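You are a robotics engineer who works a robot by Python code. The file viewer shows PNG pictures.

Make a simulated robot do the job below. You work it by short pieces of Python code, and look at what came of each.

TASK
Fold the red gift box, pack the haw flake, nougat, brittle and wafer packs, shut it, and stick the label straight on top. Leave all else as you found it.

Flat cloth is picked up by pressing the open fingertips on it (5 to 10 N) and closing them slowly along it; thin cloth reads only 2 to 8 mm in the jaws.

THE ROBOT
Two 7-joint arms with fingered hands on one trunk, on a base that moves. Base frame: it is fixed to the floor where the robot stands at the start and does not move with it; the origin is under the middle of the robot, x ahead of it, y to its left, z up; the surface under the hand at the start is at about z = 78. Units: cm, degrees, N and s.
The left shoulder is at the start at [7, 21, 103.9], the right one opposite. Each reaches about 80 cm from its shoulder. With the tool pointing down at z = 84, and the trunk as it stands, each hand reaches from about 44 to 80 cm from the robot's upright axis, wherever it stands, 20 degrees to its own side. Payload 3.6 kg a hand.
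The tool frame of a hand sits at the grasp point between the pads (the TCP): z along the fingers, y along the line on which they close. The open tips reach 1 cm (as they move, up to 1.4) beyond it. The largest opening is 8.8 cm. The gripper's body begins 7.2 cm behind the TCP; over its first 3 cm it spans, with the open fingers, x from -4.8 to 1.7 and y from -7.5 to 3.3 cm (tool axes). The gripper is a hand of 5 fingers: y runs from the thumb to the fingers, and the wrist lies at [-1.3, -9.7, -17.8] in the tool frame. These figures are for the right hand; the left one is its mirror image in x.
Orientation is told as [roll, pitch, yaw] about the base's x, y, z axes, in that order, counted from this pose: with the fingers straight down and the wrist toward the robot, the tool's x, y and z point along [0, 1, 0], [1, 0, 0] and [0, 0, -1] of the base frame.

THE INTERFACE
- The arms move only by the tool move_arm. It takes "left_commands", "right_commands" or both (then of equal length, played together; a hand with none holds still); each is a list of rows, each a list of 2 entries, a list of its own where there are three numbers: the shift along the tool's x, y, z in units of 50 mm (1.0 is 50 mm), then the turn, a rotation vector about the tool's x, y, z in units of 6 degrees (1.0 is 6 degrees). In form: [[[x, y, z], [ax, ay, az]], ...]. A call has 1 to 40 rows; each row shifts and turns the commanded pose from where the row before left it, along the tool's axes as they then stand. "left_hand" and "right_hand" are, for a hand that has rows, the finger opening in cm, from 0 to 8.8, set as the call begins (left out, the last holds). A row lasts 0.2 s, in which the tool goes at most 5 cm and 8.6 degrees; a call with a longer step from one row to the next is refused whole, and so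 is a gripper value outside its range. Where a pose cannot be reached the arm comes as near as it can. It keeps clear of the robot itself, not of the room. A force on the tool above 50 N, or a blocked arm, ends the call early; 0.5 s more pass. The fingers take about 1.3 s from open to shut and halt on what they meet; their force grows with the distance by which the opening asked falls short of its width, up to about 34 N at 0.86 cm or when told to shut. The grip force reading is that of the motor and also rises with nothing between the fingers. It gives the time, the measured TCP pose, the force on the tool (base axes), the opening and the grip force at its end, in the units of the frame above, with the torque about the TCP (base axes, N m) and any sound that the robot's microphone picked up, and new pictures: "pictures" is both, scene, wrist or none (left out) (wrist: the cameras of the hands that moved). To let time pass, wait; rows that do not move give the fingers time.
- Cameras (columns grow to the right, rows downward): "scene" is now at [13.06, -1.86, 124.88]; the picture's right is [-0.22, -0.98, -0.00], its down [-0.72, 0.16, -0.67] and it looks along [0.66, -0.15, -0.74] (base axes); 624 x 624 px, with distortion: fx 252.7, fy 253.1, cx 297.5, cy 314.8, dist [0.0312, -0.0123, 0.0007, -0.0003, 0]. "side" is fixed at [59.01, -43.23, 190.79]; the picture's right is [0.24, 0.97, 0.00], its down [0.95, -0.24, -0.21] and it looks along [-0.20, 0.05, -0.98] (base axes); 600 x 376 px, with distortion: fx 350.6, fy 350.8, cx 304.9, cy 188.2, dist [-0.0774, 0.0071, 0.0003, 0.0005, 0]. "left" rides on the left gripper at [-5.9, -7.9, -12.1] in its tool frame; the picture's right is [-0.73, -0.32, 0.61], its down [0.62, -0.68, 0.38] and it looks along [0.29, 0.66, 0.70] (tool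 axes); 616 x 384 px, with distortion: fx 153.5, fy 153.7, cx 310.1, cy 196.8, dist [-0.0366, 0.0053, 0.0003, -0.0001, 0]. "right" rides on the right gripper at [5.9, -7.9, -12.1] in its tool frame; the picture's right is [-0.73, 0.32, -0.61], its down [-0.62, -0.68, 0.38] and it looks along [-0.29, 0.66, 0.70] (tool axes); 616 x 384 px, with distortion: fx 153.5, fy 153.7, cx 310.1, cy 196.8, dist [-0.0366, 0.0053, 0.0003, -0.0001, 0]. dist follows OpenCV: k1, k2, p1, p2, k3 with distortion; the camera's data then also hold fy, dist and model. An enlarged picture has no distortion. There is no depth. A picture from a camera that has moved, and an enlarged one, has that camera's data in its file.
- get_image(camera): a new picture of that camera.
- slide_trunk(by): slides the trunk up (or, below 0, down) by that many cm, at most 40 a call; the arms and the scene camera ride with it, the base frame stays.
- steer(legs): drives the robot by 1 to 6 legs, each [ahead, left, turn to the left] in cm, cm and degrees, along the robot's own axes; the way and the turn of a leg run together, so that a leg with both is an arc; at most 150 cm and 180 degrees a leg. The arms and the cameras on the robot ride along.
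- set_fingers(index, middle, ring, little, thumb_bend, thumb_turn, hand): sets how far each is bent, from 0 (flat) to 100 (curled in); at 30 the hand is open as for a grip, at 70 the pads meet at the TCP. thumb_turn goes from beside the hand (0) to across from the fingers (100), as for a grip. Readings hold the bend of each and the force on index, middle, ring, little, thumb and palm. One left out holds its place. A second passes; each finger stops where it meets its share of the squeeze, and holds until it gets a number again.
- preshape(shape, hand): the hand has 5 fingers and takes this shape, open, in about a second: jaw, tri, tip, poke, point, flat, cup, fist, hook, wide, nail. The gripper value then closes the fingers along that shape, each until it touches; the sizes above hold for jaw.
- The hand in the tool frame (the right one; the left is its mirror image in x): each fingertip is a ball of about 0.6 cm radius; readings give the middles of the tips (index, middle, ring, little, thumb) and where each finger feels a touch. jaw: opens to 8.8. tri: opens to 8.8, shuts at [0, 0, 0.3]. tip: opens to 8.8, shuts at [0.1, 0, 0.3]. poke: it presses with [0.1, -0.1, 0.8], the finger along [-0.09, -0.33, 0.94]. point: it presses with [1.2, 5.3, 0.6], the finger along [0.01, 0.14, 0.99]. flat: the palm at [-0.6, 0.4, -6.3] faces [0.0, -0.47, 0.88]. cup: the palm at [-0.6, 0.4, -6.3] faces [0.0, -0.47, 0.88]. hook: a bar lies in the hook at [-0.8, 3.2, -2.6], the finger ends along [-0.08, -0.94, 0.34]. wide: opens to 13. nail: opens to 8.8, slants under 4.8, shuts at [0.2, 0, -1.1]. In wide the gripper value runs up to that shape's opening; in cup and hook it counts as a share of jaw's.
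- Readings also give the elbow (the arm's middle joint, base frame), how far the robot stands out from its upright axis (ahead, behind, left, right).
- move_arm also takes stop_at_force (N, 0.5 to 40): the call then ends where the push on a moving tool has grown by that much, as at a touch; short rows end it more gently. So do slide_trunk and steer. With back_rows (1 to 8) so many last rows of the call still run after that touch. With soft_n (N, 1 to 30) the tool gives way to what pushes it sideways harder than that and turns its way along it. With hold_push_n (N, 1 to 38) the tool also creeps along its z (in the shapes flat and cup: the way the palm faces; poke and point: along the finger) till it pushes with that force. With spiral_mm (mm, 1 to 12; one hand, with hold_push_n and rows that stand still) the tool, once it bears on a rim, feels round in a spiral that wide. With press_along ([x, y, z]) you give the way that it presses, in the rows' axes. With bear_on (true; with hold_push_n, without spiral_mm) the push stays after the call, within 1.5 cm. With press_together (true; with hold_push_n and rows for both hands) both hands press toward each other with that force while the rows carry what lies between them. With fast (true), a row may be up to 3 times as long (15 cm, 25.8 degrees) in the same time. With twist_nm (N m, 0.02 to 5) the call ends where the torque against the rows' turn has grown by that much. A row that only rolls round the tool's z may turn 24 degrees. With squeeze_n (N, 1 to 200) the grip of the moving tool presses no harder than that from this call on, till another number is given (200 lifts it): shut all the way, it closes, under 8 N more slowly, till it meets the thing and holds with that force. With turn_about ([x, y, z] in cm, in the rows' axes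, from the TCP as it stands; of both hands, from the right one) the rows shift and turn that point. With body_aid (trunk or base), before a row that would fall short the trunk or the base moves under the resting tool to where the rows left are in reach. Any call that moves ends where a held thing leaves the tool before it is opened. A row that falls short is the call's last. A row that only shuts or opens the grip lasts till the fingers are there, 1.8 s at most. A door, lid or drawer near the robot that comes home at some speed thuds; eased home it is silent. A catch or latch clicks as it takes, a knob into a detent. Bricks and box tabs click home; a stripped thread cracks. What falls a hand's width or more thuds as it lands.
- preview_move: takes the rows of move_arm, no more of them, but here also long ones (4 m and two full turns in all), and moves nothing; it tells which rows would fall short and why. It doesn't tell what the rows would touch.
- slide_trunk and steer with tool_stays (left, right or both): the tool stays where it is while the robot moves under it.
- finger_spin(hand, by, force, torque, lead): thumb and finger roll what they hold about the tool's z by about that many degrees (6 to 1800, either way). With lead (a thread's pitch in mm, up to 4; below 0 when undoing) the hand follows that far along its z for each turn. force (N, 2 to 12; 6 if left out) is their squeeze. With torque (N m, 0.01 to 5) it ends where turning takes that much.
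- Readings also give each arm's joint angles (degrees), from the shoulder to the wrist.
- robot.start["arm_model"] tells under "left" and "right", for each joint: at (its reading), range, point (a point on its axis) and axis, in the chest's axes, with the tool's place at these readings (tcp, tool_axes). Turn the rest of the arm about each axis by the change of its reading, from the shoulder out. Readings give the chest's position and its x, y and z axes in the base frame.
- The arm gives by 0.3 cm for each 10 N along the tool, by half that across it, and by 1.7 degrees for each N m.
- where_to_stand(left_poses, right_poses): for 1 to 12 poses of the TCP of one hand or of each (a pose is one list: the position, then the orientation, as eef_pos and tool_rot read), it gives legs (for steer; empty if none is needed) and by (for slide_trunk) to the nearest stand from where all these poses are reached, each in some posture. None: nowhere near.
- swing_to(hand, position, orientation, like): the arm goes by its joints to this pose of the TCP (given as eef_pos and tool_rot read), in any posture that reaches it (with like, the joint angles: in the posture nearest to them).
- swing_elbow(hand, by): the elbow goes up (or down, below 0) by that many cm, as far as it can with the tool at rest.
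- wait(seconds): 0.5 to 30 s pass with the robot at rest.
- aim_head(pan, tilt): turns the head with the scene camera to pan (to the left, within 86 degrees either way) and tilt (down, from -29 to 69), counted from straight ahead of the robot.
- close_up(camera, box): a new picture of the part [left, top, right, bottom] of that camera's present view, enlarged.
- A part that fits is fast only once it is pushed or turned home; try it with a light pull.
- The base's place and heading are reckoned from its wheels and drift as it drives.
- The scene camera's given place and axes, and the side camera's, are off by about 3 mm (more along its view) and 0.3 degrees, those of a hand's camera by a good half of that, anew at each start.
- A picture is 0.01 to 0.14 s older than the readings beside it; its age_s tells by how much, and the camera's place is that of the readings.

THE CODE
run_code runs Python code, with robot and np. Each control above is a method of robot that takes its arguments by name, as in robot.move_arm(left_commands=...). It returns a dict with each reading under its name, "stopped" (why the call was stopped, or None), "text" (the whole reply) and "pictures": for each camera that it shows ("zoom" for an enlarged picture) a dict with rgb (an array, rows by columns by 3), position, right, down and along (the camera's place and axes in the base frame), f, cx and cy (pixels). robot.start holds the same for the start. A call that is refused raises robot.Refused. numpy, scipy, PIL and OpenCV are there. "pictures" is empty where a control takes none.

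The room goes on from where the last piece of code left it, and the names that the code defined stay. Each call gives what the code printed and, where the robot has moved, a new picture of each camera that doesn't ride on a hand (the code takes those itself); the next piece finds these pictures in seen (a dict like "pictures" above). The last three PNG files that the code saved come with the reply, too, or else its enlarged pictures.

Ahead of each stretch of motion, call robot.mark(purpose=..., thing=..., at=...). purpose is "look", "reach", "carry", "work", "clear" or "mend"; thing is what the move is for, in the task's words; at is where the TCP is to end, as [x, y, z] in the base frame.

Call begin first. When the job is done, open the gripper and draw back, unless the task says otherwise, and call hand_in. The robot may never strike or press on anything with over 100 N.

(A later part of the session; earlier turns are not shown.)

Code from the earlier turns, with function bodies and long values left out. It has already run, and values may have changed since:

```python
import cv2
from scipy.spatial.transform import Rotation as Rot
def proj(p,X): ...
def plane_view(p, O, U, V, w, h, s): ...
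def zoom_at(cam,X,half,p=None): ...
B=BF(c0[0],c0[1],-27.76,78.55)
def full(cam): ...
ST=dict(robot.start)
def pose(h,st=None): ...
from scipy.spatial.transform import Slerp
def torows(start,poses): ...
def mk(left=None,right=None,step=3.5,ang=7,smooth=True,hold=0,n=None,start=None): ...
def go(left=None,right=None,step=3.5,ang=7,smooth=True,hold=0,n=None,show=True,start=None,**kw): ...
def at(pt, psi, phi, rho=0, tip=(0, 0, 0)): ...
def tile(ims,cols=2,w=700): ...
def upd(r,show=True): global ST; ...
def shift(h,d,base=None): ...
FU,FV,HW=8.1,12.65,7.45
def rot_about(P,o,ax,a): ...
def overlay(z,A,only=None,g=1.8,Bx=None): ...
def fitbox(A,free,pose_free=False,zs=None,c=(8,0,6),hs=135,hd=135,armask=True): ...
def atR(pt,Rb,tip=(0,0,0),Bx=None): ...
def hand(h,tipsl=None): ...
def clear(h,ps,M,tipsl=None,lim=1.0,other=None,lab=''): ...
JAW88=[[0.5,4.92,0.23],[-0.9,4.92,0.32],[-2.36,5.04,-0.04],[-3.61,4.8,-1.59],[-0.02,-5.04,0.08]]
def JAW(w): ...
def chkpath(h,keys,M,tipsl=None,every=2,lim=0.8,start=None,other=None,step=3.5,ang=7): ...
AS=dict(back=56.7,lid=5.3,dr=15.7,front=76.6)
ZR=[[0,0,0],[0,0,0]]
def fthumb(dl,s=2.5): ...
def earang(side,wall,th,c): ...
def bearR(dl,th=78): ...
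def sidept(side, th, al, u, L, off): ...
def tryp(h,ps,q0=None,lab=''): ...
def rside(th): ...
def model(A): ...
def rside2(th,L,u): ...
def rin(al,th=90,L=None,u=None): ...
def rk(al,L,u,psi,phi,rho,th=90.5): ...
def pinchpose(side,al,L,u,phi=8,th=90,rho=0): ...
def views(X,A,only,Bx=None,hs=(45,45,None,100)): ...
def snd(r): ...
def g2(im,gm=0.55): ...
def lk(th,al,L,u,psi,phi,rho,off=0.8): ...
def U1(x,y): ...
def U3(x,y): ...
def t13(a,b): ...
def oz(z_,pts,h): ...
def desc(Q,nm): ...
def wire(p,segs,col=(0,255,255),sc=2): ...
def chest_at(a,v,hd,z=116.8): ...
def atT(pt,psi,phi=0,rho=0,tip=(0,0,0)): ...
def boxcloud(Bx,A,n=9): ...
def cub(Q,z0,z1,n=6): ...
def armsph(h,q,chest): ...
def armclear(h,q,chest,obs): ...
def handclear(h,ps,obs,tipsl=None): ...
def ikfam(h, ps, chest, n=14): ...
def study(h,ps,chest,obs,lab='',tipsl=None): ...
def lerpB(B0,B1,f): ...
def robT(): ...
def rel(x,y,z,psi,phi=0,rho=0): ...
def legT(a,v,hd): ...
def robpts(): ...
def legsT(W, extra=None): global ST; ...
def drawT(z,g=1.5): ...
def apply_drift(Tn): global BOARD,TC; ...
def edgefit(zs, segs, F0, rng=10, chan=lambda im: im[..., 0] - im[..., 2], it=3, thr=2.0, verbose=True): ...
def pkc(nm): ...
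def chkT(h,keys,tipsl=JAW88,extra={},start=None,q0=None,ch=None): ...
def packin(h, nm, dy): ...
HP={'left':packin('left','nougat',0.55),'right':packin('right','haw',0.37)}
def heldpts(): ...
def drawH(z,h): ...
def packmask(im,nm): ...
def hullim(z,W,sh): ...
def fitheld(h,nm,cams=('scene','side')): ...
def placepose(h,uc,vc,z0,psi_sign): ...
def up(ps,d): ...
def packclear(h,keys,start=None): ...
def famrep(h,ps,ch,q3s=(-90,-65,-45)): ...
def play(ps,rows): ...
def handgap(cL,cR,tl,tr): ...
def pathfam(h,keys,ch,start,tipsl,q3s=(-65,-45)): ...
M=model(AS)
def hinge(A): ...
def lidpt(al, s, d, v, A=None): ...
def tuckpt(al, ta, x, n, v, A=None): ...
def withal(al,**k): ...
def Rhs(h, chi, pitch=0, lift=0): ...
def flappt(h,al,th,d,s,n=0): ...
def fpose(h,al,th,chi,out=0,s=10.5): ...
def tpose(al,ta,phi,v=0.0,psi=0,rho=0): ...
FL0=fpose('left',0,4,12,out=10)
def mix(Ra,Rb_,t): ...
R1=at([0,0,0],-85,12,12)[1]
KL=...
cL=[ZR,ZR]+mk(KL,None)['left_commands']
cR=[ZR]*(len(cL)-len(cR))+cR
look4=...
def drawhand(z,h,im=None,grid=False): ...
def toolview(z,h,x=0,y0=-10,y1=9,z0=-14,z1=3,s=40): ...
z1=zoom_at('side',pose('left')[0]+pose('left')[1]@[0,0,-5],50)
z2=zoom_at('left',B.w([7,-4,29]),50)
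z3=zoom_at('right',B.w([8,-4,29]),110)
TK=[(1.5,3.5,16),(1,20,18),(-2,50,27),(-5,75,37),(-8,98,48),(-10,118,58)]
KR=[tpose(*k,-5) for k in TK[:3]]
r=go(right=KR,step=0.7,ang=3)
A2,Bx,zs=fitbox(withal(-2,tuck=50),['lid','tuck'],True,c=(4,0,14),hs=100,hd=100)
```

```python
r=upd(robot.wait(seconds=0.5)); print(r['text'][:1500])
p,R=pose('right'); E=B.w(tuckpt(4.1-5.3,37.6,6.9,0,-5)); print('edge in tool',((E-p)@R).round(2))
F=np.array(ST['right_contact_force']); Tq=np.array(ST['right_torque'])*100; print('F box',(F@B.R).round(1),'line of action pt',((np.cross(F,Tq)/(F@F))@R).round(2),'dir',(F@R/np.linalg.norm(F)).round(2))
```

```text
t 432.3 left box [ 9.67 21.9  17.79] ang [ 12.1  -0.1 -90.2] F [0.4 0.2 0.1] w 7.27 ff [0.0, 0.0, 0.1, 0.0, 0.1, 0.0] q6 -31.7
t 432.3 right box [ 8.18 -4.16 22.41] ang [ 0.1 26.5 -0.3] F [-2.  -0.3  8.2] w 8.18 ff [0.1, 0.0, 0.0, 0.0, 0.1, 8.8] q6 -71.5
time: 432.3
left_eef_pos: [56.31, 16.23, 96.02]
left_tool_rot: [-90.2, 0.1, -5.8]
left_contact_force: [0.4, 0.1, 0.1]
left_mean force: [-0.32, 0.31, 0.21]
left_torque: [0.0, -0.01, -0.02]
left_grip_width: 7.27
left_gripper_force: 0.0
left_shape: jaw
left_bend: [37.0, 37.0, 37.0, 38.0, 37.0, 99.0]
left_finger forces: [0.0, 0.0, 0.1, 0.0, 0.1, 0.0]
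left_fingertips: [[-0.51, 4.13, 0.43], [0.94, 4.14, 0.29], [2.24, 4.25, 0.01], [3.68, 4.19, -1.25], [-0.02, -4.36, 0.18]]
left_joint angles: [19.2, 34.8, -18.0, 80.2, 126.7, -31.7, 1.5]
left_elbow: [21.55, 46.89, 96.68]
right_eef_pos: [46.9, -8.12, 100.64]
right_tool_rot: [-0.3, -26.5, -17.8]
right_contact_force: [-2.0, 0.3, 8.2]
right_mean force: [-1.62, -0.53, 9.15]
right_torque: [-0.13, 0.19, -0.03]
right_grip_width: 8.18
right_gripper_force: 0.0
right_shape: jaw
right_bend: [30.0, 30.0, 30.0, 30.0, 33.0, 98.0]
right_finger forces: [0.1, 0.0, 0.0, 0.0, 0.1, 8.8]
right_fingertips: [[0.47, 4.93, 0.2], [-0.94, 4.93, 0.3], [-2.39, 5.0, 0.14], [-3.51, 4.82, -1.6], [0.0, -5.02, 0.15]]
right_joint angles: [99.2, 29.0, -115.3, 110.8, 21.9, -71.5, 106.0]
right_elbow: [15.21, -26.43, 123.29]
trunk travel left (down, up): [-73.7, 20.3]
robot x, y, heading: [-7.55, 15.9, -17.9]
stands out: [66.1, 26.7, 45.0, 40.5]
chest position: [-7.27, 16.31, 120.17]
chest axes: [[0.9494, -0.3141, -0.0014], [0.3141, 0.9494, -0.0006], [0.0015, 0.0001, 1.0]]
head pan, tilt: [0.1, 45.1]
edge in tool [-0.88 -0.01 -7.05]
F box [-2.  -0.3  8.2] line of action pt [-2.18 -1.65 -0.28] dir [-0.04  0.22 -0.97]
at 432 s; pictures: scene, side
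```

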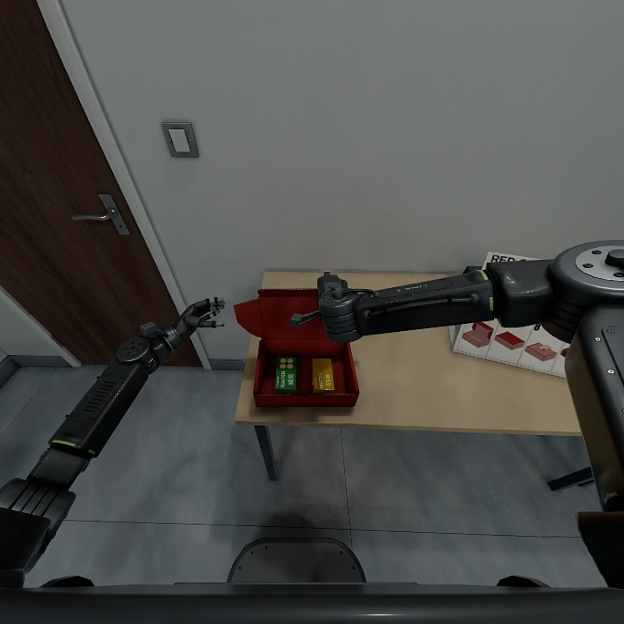

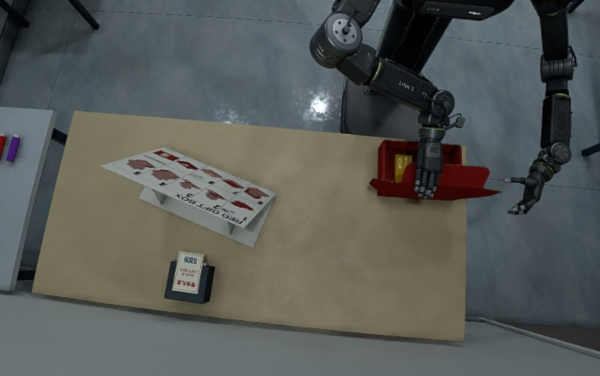

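```python
A2,Bx,zs=fitbox(A2,['lid','tuck'],False,c=(4,0,14),hs=100,hd=100)
last=KR[-1]; KR=[tpose(-5,75,37,-5),tpose(-7,92,45,-5)]
r=go(right=KR,step=0.6,ang=3,start={'right':last},hold=3); snd(r); print(ST['right_joint angles'],r.get('right_mean force'))
A2,Bx,zs=fitbox(withal(-5,tuck=85),['lid','tuck'],True,c=(4,0,14),hs=100,hd=100)
def torques(A,h='right'):
    al=A['lid']-(90-A['back']); E=tuckpt(al,A['tuck'],6.9,0,0); K=lidpt(al,15.75,0,0); H=lidpt(al,0,0,0); F=-np.array(ST.get(h+'_mean force',ST[h+'_contact_force']))@B.R
    tq=lambda P:((E-P)[0]*F[2]-(E-P)[2]*F[0])/100
    p,R=pose(h); print('al %.1f tuck torque %.3f lid torque %.3f'%(al,tq(K),tq(H)),'edge in tool',((B.w(E)-p)@R).round(2)[1:])
torques(A2)
zs=look4(A2,['tuck','lid','front','dr','dl'],Bx=Bx,hs=(100,100,None,110),c=(6,0,22))
```

```text
{'lid': 3.4, 'tuck': 41.1} pose shift 
t 437.5 right box [ 9.52 -4.15 19.57] ang [-0.3 44.6  0.2] F [-0.9 -0.6  4.7] w 8.3 ff [0.9, 0.0, 0.0, 0.0, 0.0, 4.0] q6 -80.7
sounds: []
[88.7, 26.6, -119.6, 107.5, -6.8, -80.7, 117.6] [-1.57, -0.05, 4.68]
{'lid': -3.2, 'tuck': 88.8} pose shift [ 0.35  0.15 -0.51]
al -8.5 tuck torque 0.301 lid torque -0.038 edge in tool [-0.51 -6.93]
at 438 s; pictures: scene, side, a.png
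```

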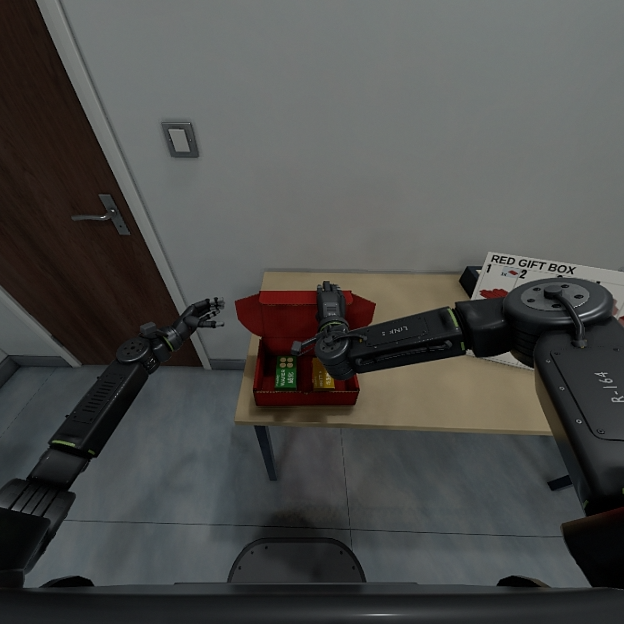

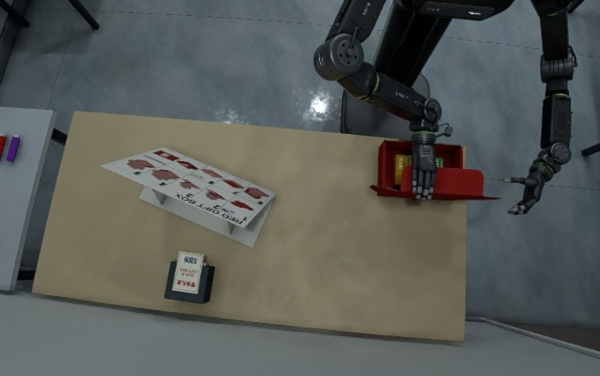

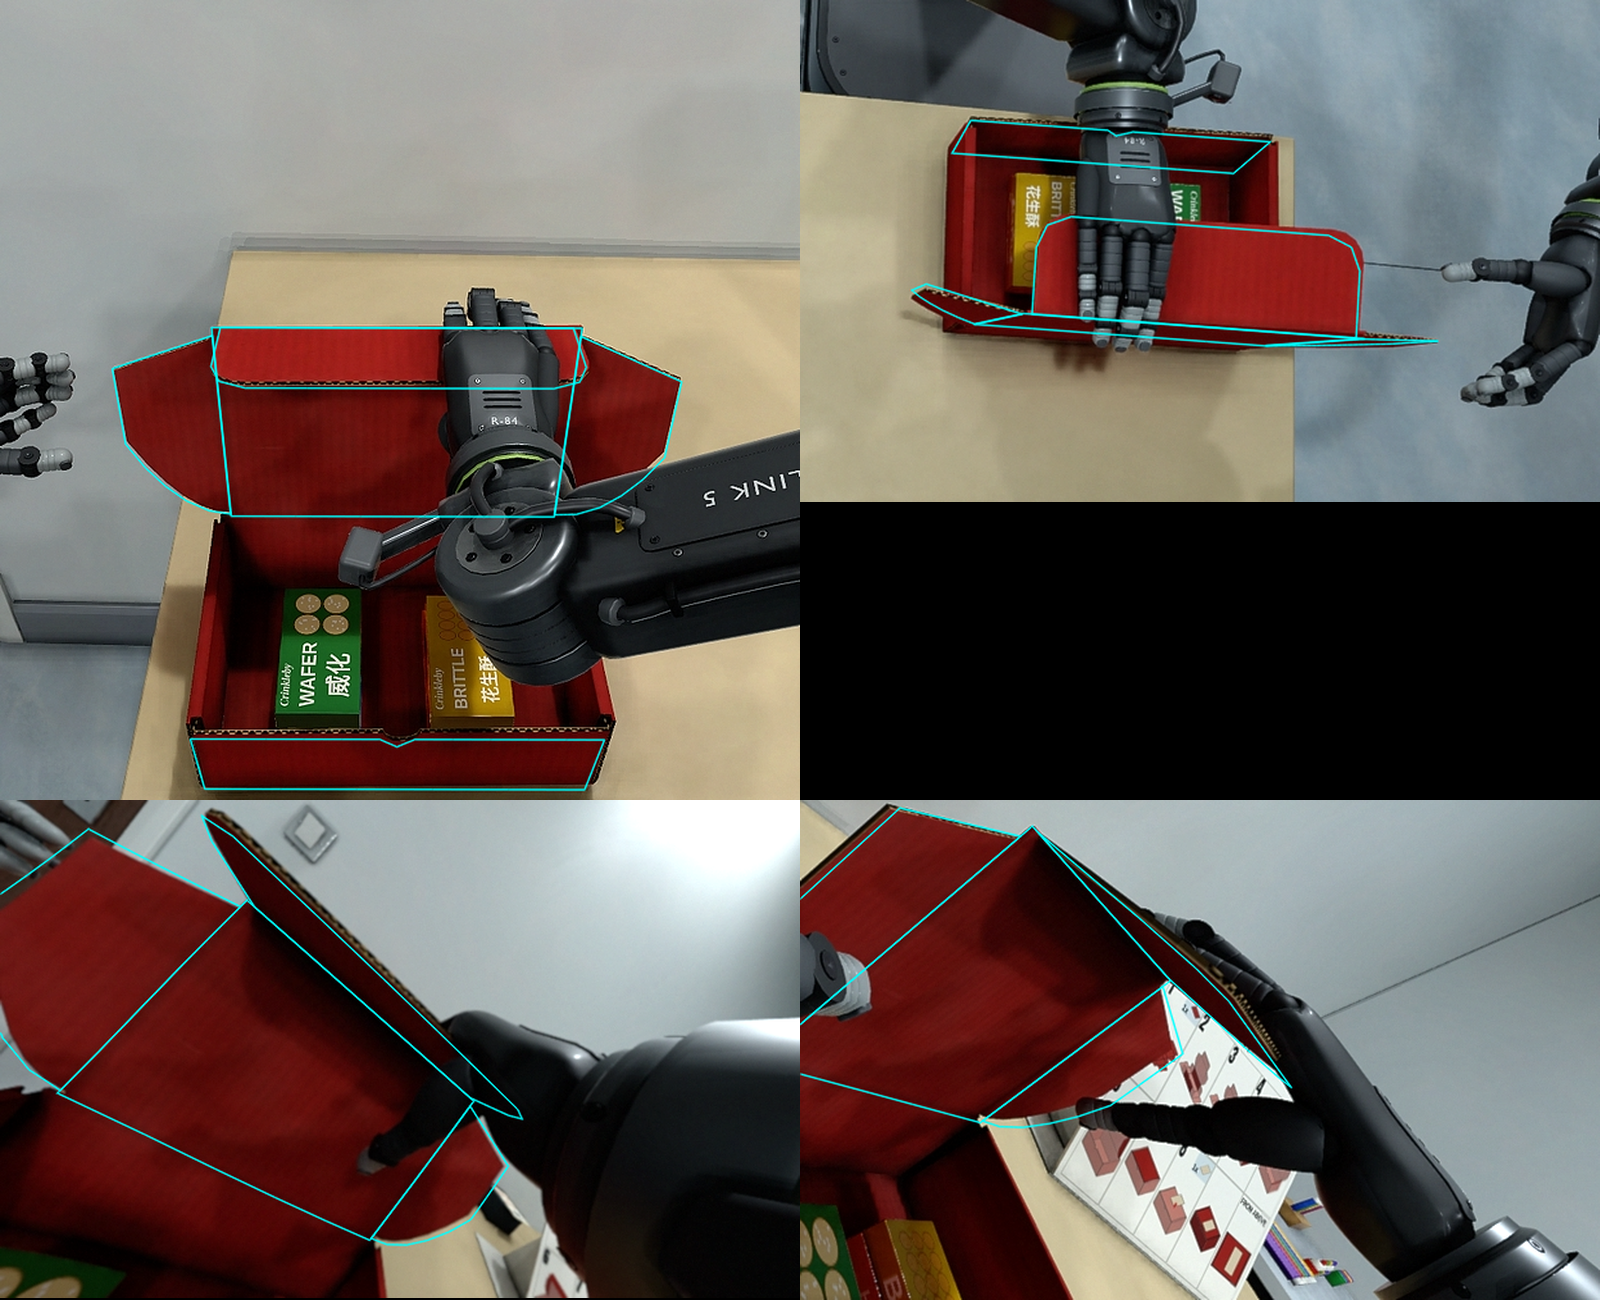

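```python
last=KR[-1]
for keys in([(-3,104,55),(0,118,67)],[(-3,104,53),(-1,117,63)]):
    K2=[tpose(*k,-5) for k in keys]
    r=robot.preview_move(**mk(None,K2,step=0.7,ang=3,start={'right':last})); print(r['text'].split('\n')[0][:250])
    al,ta,ph=keys[-1]; Mx=model(withal(al,tuck=ta)); clear('right',K2[-1],Mx,JAW88,lim=2.0)
```

```text
every row is in reach
 index1-lid -0.7, index2-lid -0.7, index1-tuck -0.7, index2-tuck -0.7, little2-lid -0.6, little3-lid -0.6, little2-tuck -0.6, little3-tuck -0.6, ring1-tuck -0.5
every row is in reach
 ring1-tuck -0.8, ring2-tuck -0.8, index1-tuck -0.8, index2-tuck -0.8, index1-lid -0.8, index2-lid -0.8, ring1-lid -0.8, ring2-lid -0.8, middle1-tuck -0.6
at 438 s; pictures: scene, side
```

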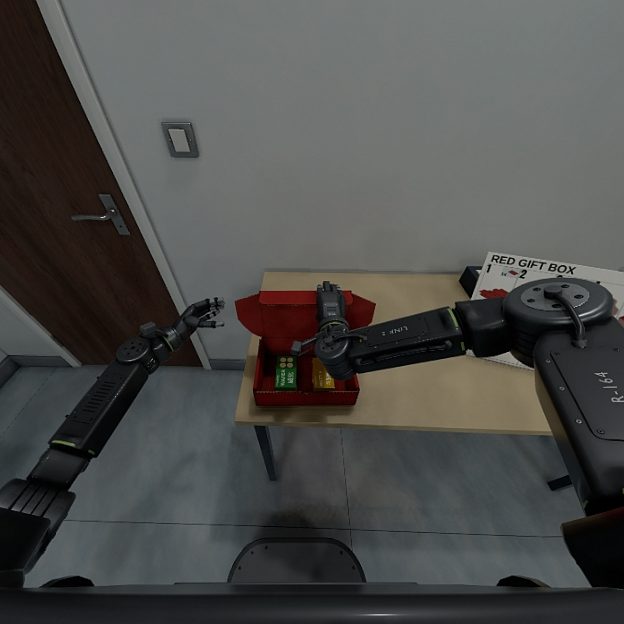

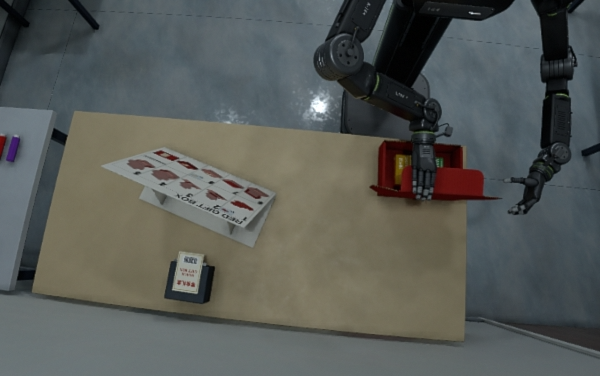

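```python
print(ST['right_touch'],ST['right_finger forces'],ST['right_fingertips'])
zl=zoom_at('left',B.w([6,-4,24]),70); zr=zoom_at('right',B.w([6,-1,24]),140)
def fitwrist(A,free,cams,Bx=None,extra=()):
    zs=[zoom_at('scene',B.w([4,0,14]),100),zoom_at('side',B.w([4,0,14]),100)]+[full(c) for c in cams]
    return fitbox(A,free,True,zs=zs)
_model_old=model
def model(A):
    M_=_model_old({k:v for k,v in A.items() if k!='tip'})
    return {k:rot_about(P,[FU,0,0],[0,1,0],A['tip']) for k,P in M_.items()} if A.get('tip') else M_
A3,Bx,zs=fitbox({**A2,'tip':1.0},['lid','tuck','tip','dl','dr'],True,c=(4,0,14),hs=100,hd=100)
tile([overlay(z,A3,['tuck','lid','front'],Bx=Bx,g=2) for z in zs+[zl,zr]],w=800).save('a.png')
Mx=model(A3); p,R=pose('right'); print('edge',((Bx.w(Mx['tuck'][3])-p)@R).round(2),'crease',((Bx.w(Mx['tuck'][0])-p)@R).round(2))
```

```text
[[0.57, 3.78, -1.12], None, None, None, None] [0.9, 0.0, 0.0, 0.0, 0.0, 4.0] [[0.58, 4.97, 0.27], [-0.94, 4.93, 0.3], [-2.39, 5.0, 0.14], [-3.51, 4.82, -1.6], [0.0, -5.02, 0.15]]
{'lid': -0.6, 'tuck': 87.4, 'tip': 2.1, 'dl': 1.2, 'dr': 13.7} pose shift [0.18 0.1  0.13]
edge [-4.55 -0.18 -6.76] crease [-6.77  3.78 -1.09]
at 438 s; pictures: a.png
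```

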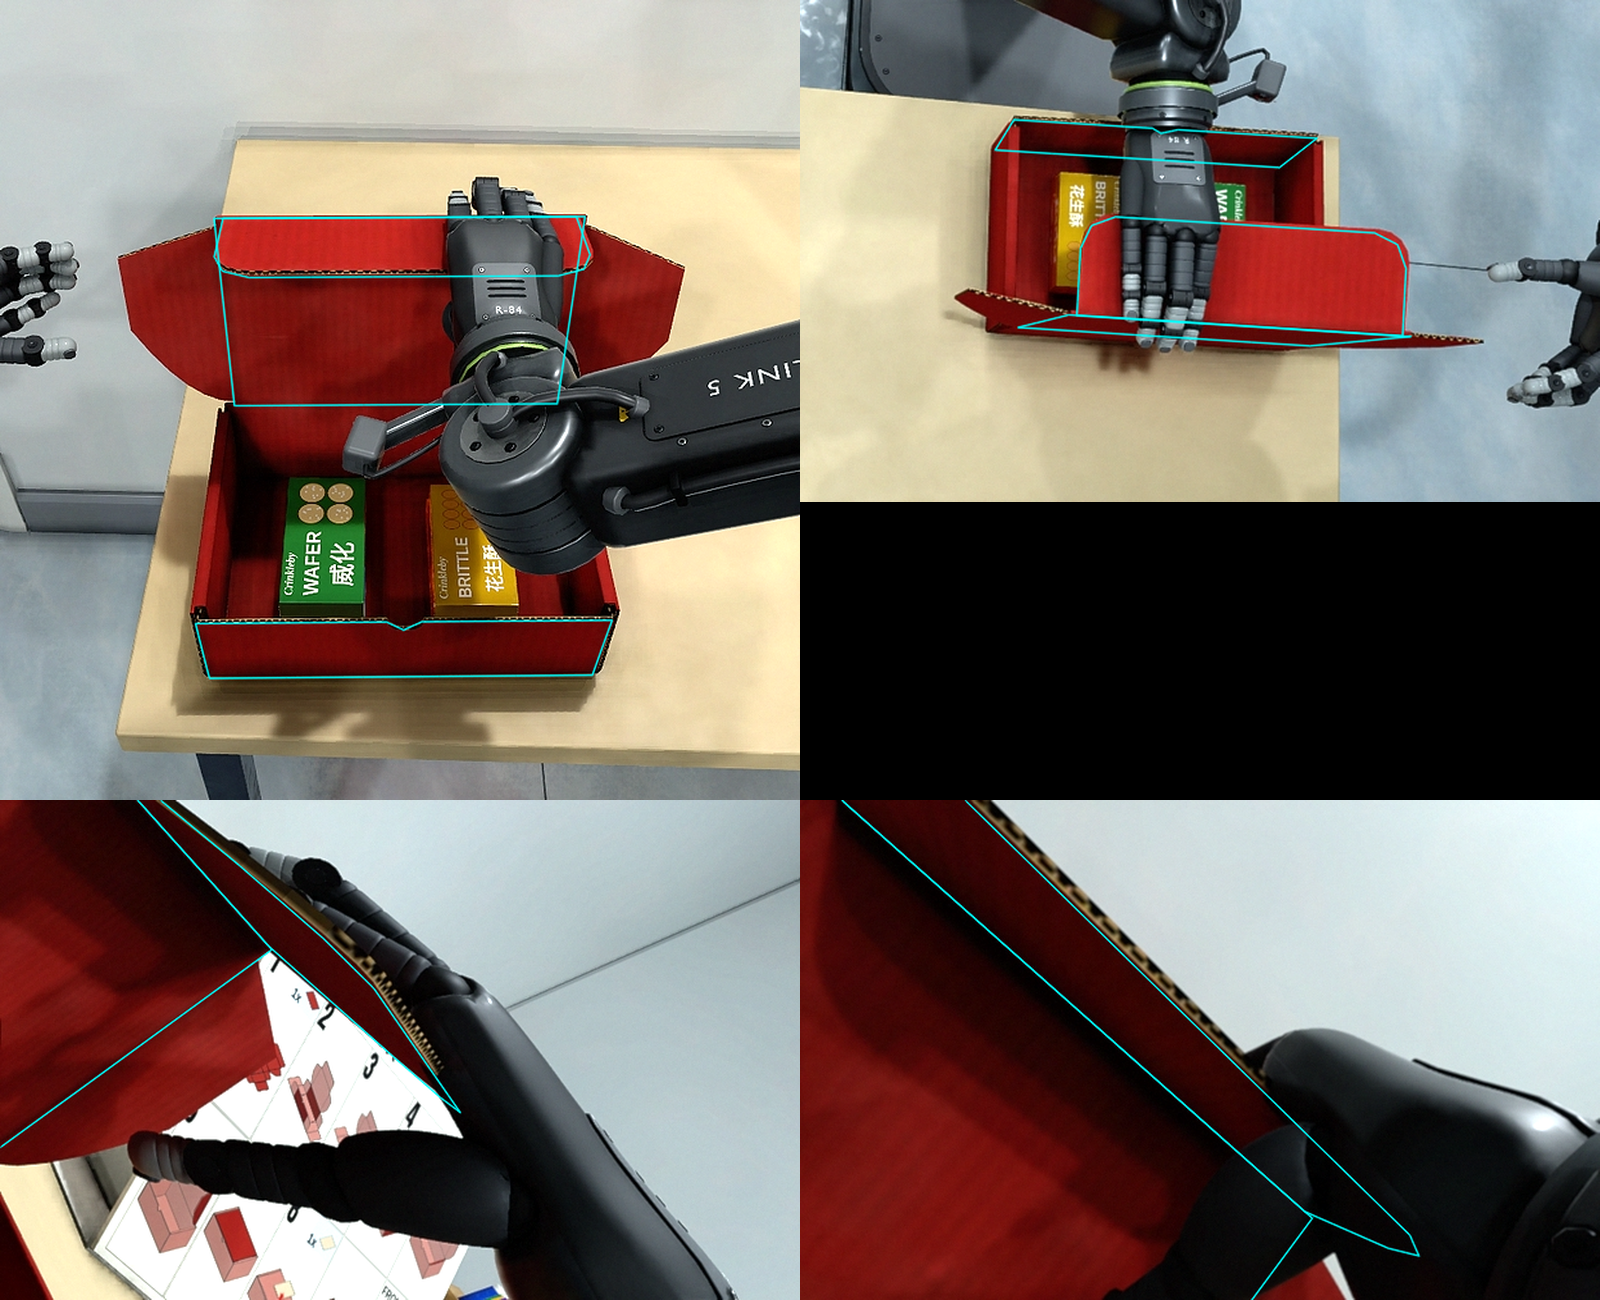

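```python
KP=(-0.8,3.78,-1.1)
def kpose(al,ta): return at(lidpt(al,15.75,0,-5)+[0.15,0,0],0,al+ta-34,0,KP)
K2=[kpose(-5,99),kpose(-2,113)]
print([B.b(k[0]).round(2).tolist() for k in K2])
r=robot.preview_move(**mk(None,K2,step=0.7,ang=3.5,start={'right':last})); print(r['text'].split('\n')[0][:250])
if 'every row' in r['text']:
    r=go(right=K2,step=0.7,ang=3.5,start={'right':last},hold=3); snd(r); print(ST['right_joint angles'],r.get('right_mean force'),ST['right_touch'],ST['right_torque']); last=K2[-1]
    A3,Bx,zs=fitbox({**withal(-2,tuck=110),'tip':0.5},['lid','tuck','tip'],True,c=(4,0,14),hs=100,hd=100)
    zs=look4(A3,['tuck','lid','front','dr','dl'],Bx=Bx,hs=(100,100,None,90),c=(6,0,20))
```

```text
[[9.37, -4.2, 19.29], [9.71, -4.2, 19.23]]
every row is in reach
t 440.4 right box [ 9.68 -4.13 19.38] ang [ 0.5 76.5 -0.3] F [-1.9  0.3  2.8] w 8.08 ff [0.0, 0.0, 0.0, 0.1, 0.1, 2.7] q6 -80.3
sounds: []
Traceback (most recent call last):
  File "code177", line 7, in <module>
    r=go(right=K2,step=0.7,ang=3.5,start={'right':last},hold=3); snd(r); print(ST['right_joint angles'],r.get('right_mean force'),ST['right_touch'],ST['right_torque']); last=K2[-1]
                                                                                                                                  ~~^^^^^^^^^^^^^^^
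KeyError: 'right_touch'
at 441 s; pictures: scene, side
```

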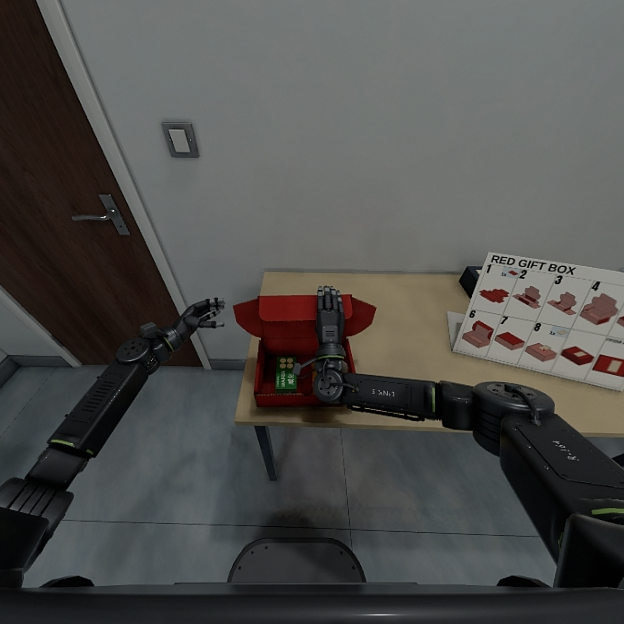

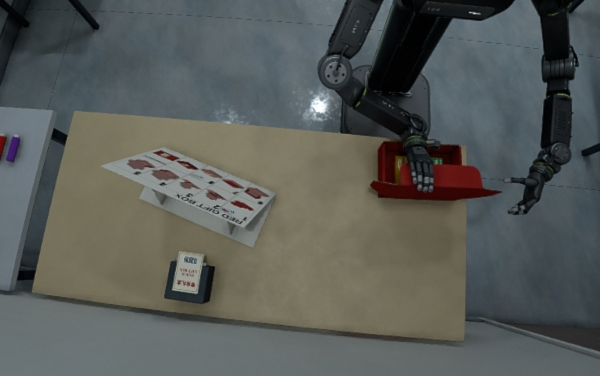

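```python
last=K2[-1]; print(ST['right_joint angles'],r.get('right_mean force'),ST['right_torque'])
A3,Bx,zs=fitbox({**withal(-2,tuck=105),'tip':0.5},['lid','tuck','tip'],True,c=(4,0,14),hs=100,hd=100)
Mx=model(A3); p,R=pose('right'); print('edge',((Bx.w(Mx['tuck'][3])-p)@R).round(2),'crease',((Bx.w(Mx['tuck'][0])-p)@R).round(2))
torques({k:v for k,v in A3.items()})
zs=look4(A3,['tuck','lid','front','dr','dl'],Bx=Bx,hs=(100,100,None,90),c=(6,0,20))
```

```text
[53.6, 27.3, -93.7, 91.5, -63.3, -80.3, 114.7] [-0.91, 1.21, 2.9] [-0.03, 0.19, -0.03]
{'lid': 5.4, 'tuck': 102.3, 'tip': 1.4} pose shift [0.38 0.02 1.35]
edge [-4.57  0.85 -6.94] crease [-6.68  3.72 -0.62]
al 0.1 tuck torque 0.214 lid torque 0.020 edge in tool [ 0.47 -7.98]
at 446 s; pictures: a.png
```

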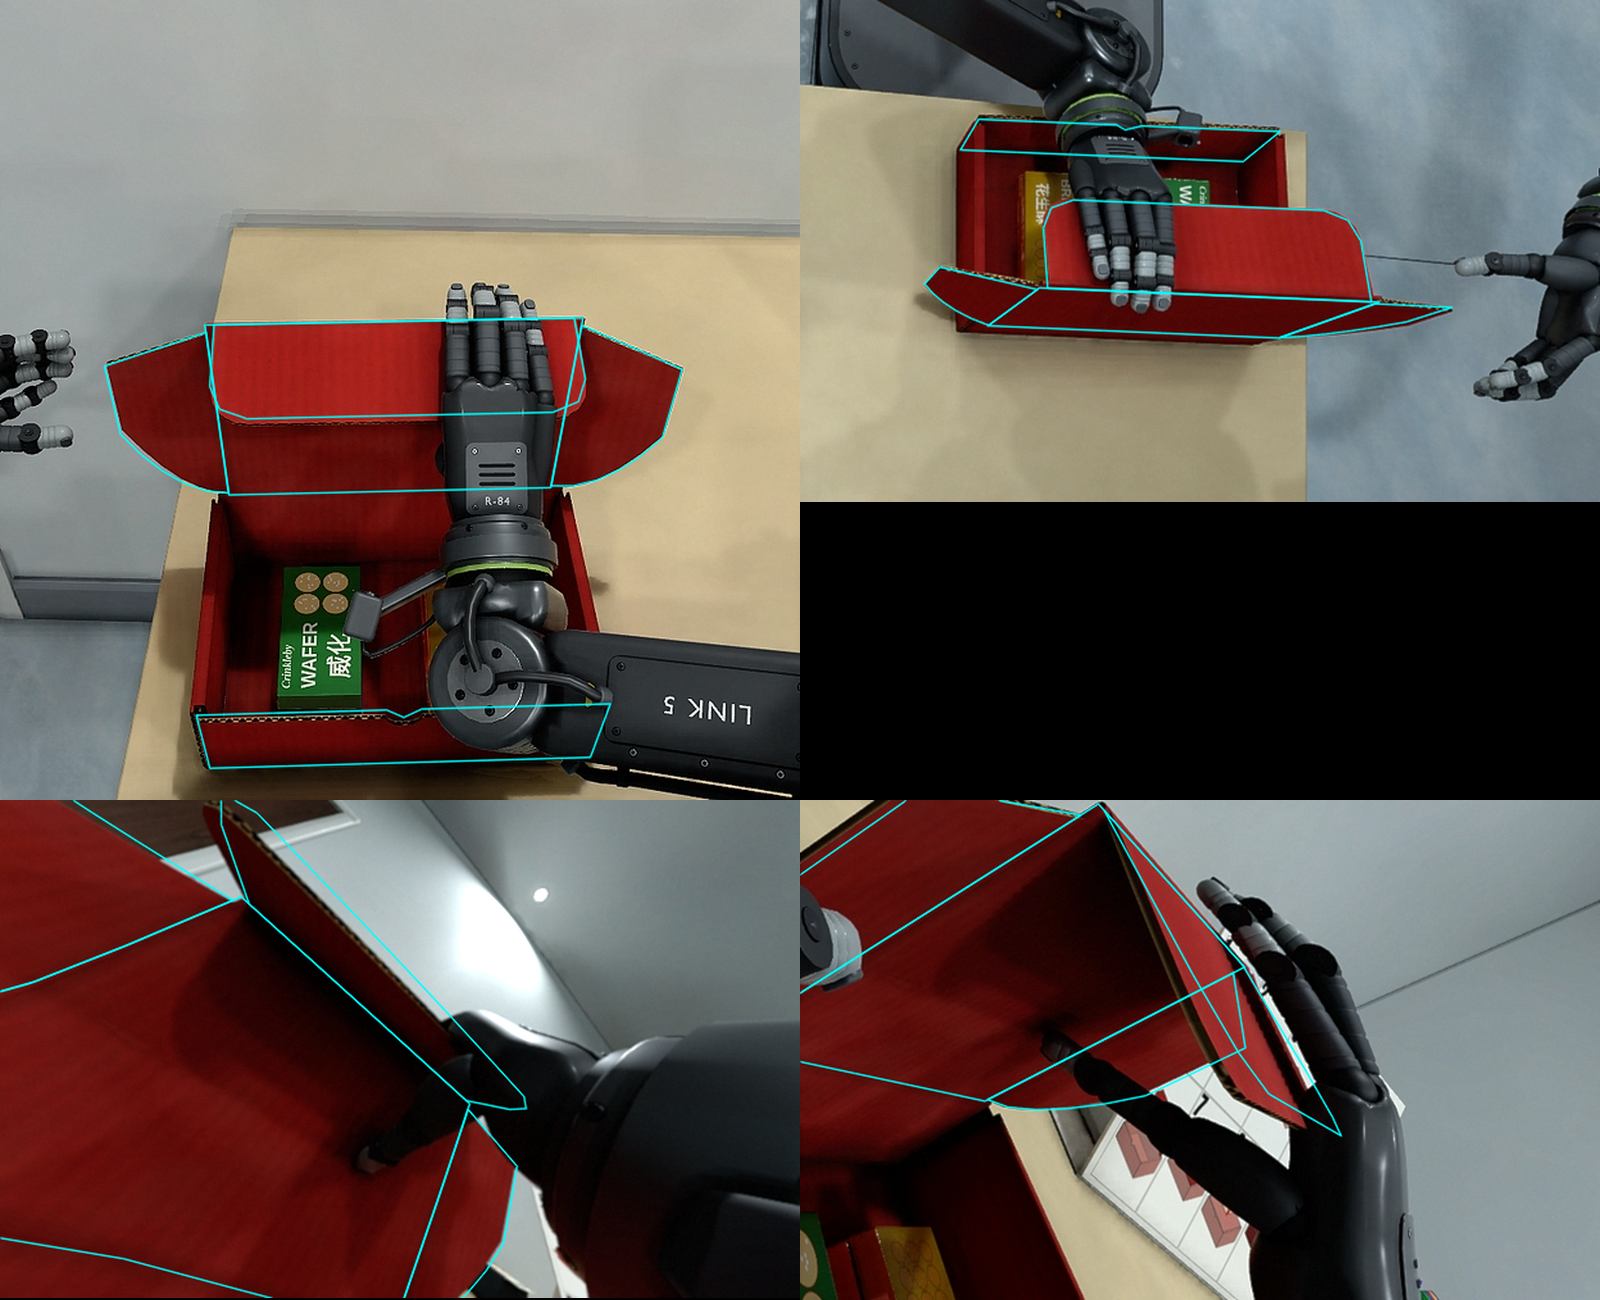

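```python
FR0=fpose('right',0,15,12,out=10)
Ra=at([0,0,0],0,50,0)[1]
KR=[at([7.6,-4.3,20.6],0,60,0),at([3.5,-5.5,22.0],0,50,0),(B.w([-2,-11,21.5]),mix(Ra,FR0[1],0.2)),(B.w([0,-20.5,19]),mix(Ra,FR0[1],0.65)),FR0]
chkpath('right',KR,model(withal(0,tuck=65)),JAW88,lim=3,start=last,step=2)
r=robot.preview_move(**mk(None,KR,step=2.5,start={'right':last})); print(r['text'].split('\n')[0][:250])
if 'every row' in r['text']:
    robot.mark(purpose='reach',thing='dust flaps of the red gift box',at=[float(v) for v in FR0[0]])
    r=go(right=KR,step=2.5,start={'right':last}); snd(r); print(ST['right_joint angles'])
    A3,Bx,zs=fitbox(withal(0,tuck=62),['lid','tuck','dl','dr'],True,zs=[zoom_at('scene',B.w([4,0,14]),100),zoom_at('side',B.w([4,0,14]),100)])
    zs=look4(A3,['tuck','lid','front','dr','dl','back'],Bx=Bx,hs=(100,100,130,130),c=(6,0,20))
```

```text
right 22 rows; near: {'front': (1.9, 'wrist', '1/22'), 'lid': (-0.3, 'thumb3', '1/22'), 'tuck': (-1.1, 'palm', '3/22'), 'dr': (3.0, 'middle3', '14/22')}
every row is in reach
t 452.4 right box [  8.64 -21.61  17.99] ang [-12.   -0.2  90.2] F [-0.1  0.7  0.7] w 8.07 ff [0.0, 0.0, 0.1, 0.0, 0.1, 0.1] q6 29.9
sounds: []
[26.0, 49.4, -37.3, 77.9, -15.0, 29.9, 157.9]
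{'lid': 3.4, 'tuck': 65.1, 'dl': 0.6, 'dr': 16.4} pose shift [0.43 0.07 1.47]
at 456 s; pictures: scene, side, a.png
```

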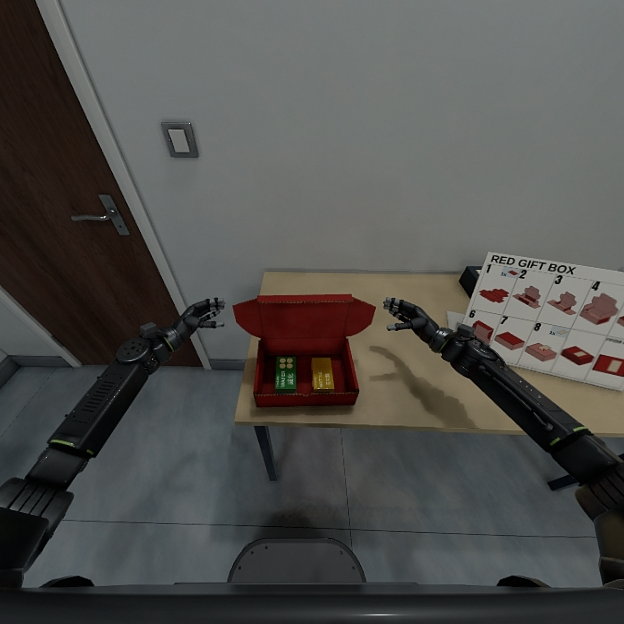

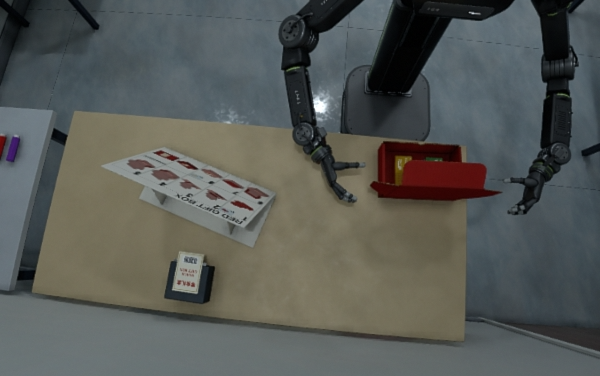

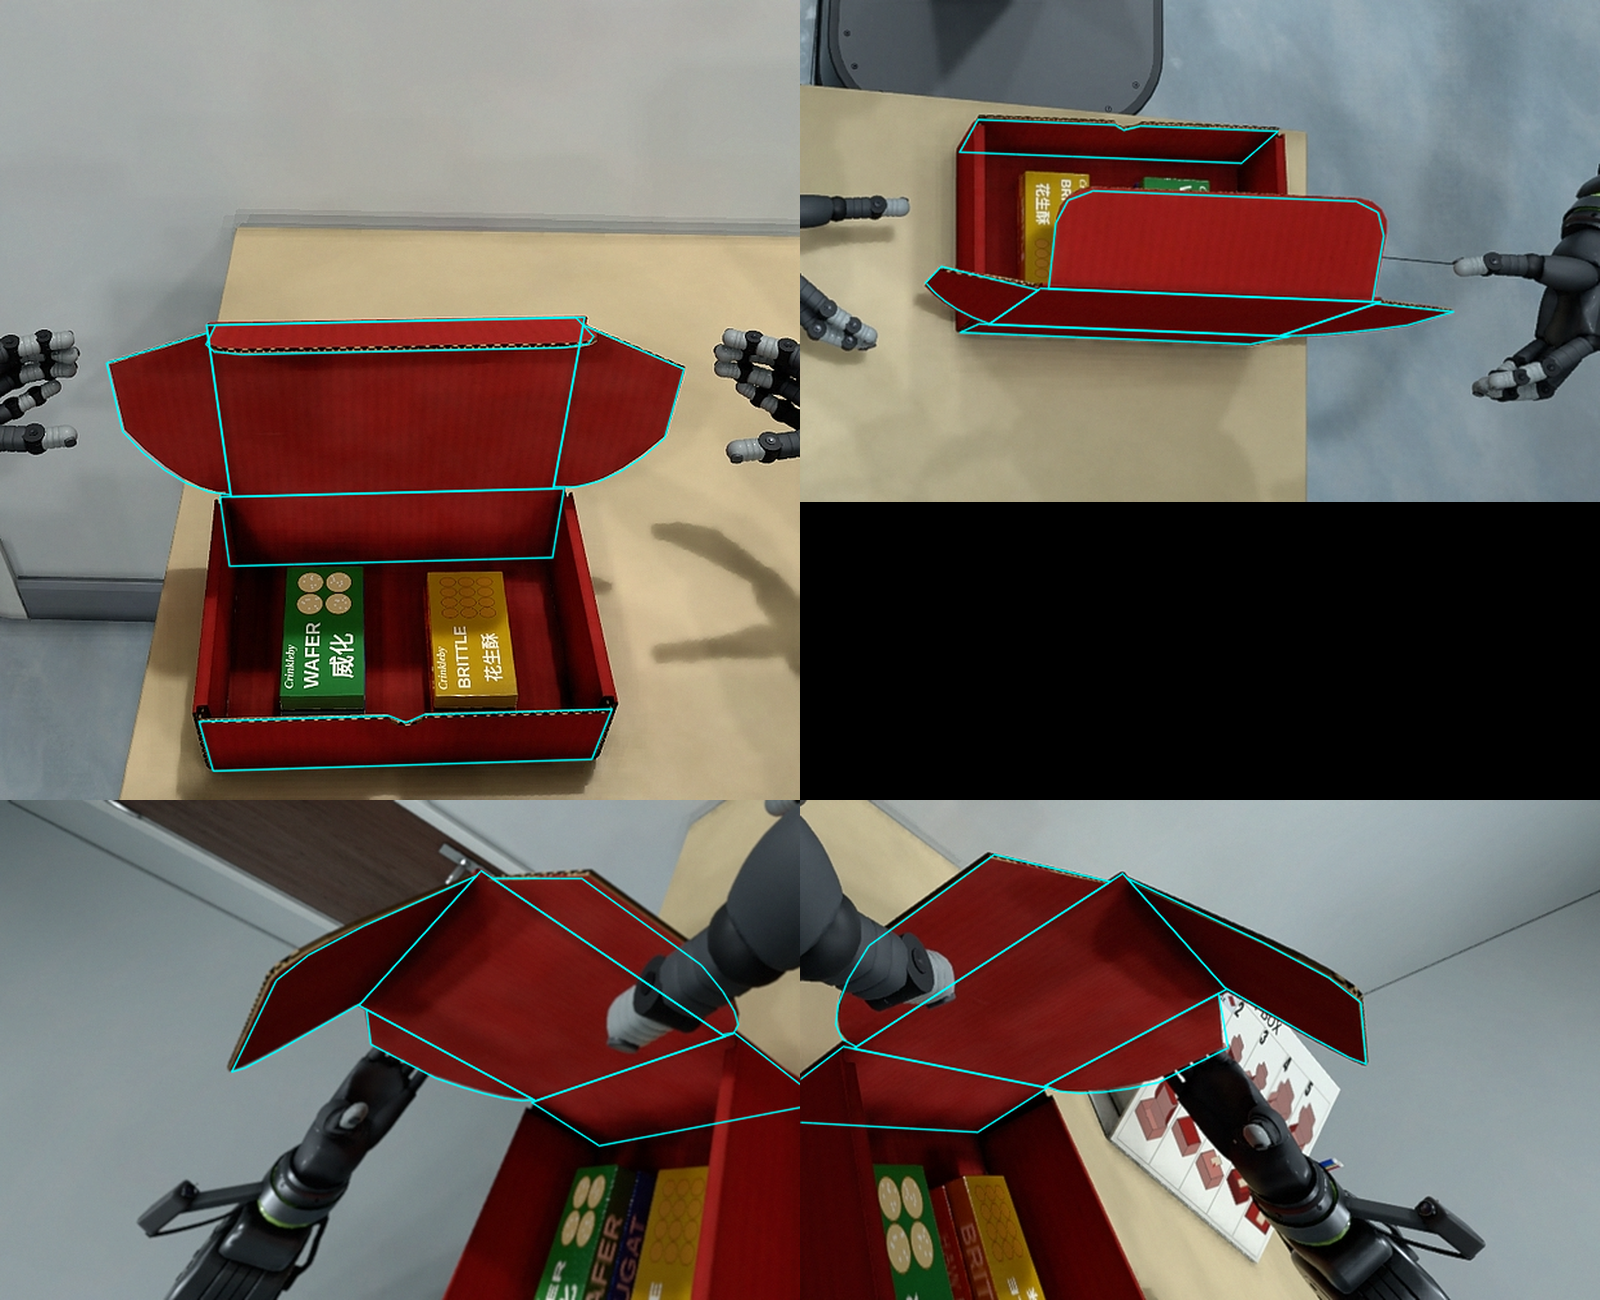

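```python
B.set(Bx.x,Bx.y,Bx.a); AS.update(lid=4.0,tuck=65,dl=1.5,dr=16.4)
def fpose(h,al,th,chi,out=0,s=10.7):
    sg=1 if h=='left' else -1; return atR(flappt(h,al,th,6.55,s)+[0,sg*out,0],Rhs(h,chi),(0,0.05,-6.65))
FK=[(-1,2,16,12),(0,26,32,13),(0,50,51,22),(0,74,74,42),(0,97,97,62)]
KL=[fpose('left',-1,2,12,out=4)]+[fpose('left',al,tl,chi) for al,tl,tr,chi in FK]
KR=[fpose('right',-1,16,12,out=4)]+[fpose('right',al,tr,chi) for al,tl,tr,chi in FK]
for a,b in zip(KL,KR): print(B.b(a[0]).round(1),B.b(b[0]).round(1))
def pair(KL,KR,ns,start=None):
    # both hands through matching keys, ns rows per stretch
    out={}
    for h,K in(('left',KL),('right',KR)):
        S=(start or {}).get(h) or pose(h); P=[]; a=S
        for b,n in zip(K,ns):
            P+=[(a[0]+(b[0]-a[0])*t,mix(a[1],b[1],t)) for t in np.arange(1,n+1)/n]; a=b
        out[h+'_commands']=torows(S,P)
    return out
c=pair(KL,KR,[3,3,4,4,6,6]); print(handgap(c['left_commands'],c['right_commands'],JAW88,JAW88))
r=robot.preview_move(**c); print(r['text'].split('\n')[0][:350])
clear('left',KL[-1],model(withal(0,dl=97,dr=97)),JAW88,lim=2.5)
```

```text
[10.1 15.6 18.1] [  8.5 -15.4  18.1]
[10.1 11.6 18.1] [  8.5 -11.4  18.1]
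[ 7.4 11.  18.1] [  6.8 -10.7  18.1]
[ 6.2  9.6 18.1] [ 6.1 -9.5 18.1]
[ 6.9  8.4 18.1] [ 6.9 -8.4 18.1]
[ 8.1  7.6 18.1] [ 8.1 -7.6 18.1]
[35.5, 31.4, 27.3, 24.7, 22.0, 19.3, 18.9, 18.5, 18.2, 17.8, 16.8, 15.8, 14.8, 13.8, 12.8, 11.9, 11.1, 10.2, 9.3, 8.5, 7.8, 7.2, 6.5, 5.9, 5.4, 3.1]
every row is in reach
 palm-dl -0.5, little3-dl 0.2, little3-lid 0.2, index2-lid 0.3, index2-dl 0.3, ring2-dl 0.4, ring3-dl 0.4, ring2-lid 0.4, ring3-lid 0.4
at 458 s; pictures: scene, side
```

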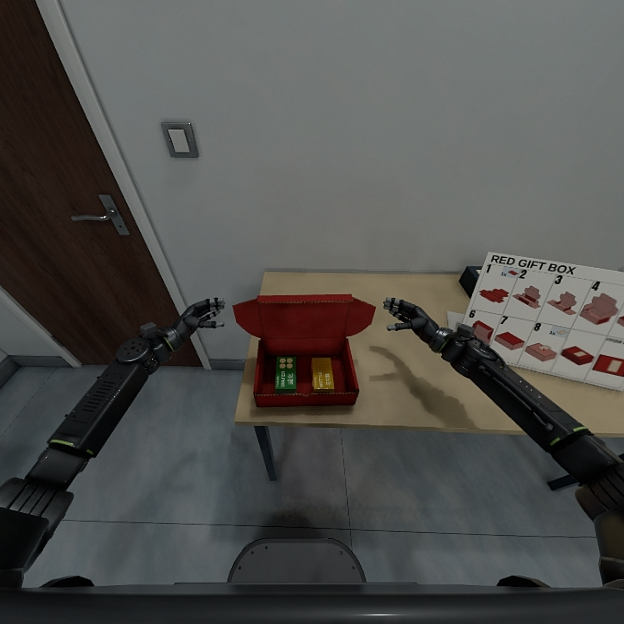

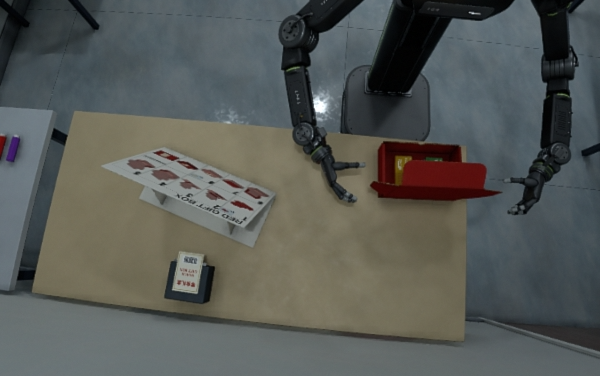

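```python
KL=[fpose('left',-1,2,12,out=4),fpose('left',-1,3,12,out=-0.1),fpose('left',0,26,13,out=-0.3),fpose('left',0,50,22,out=-0.2)]
KR=[fpose('right',-1,16,12,out=4),fpose('right',-1,17,12,out=-0.1),fpose('right',0,32,13,out=-0.3),fpose('right',0,51,22,out=-0.2)]
robot.mark(purpose='work',thing='dust flaps of the red gift box',at=[float(v) for v in fpose('right',0,95,58)[0]])
c=pair(KL,KR,[3,4,5,5]); 
for k in c: c[k]+= [ZR]*3
r=upd(robot.move_arm(**c,left_hand=8.8,right_hand=8.8)); snd(r); LAST={'left':KL[-1],'right':KR[-1]}
print({k:ST.get(k) for k in('left_touch','right_touch','left_mean force','right_mean force')})
A3,Bx,zs=fitbox(withal(0,dl=45,dr=50),['lid','dl','dr'],True,zs=[zoom_at('scene',B.w([4,0,14]),100),zoom_at('side',B.w([4,0,14]),100)])
zs=look4(A3,['tuck','lid','front','dr','dl','back'],Bx=Bx,hs=(100,100,None,None),c=(6,0,16))
```

```text
t 462.6 left box [ 6.27  9.77 18.2 ] ang [ 22.1   0.1 -89.7] F [-1.5  8.7 -1.5] w 8.58 ff [0.0, 0.0, 0.0, 0.0, 0.1, 9.2] q6 18.1
t 462.6 right box [ 6.12 -9.86 18.08] ang [-22.4  -0.   89.8] F [ 2.  -9.3 -0.6] w 8.43 ff [7.1, 0.0, 0.1, 0.0, 0.1, 2.4] q6 -1.0
sounds: []
{'left_touch': None, 'right_touch': [[0.66, 4.06, -1.55], None, None, None, None], 'left_mean force': [1.17, 9.08, -1.22], 'right_mean force': [-1.16, -9.25, -0.13]}
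{'lid': 4.5, 'dl': 47.9, 'dr': 55.3} pose shift [-0.87 -2.04  6.81]
at 463 s; pictures: scene, side, a.png
```

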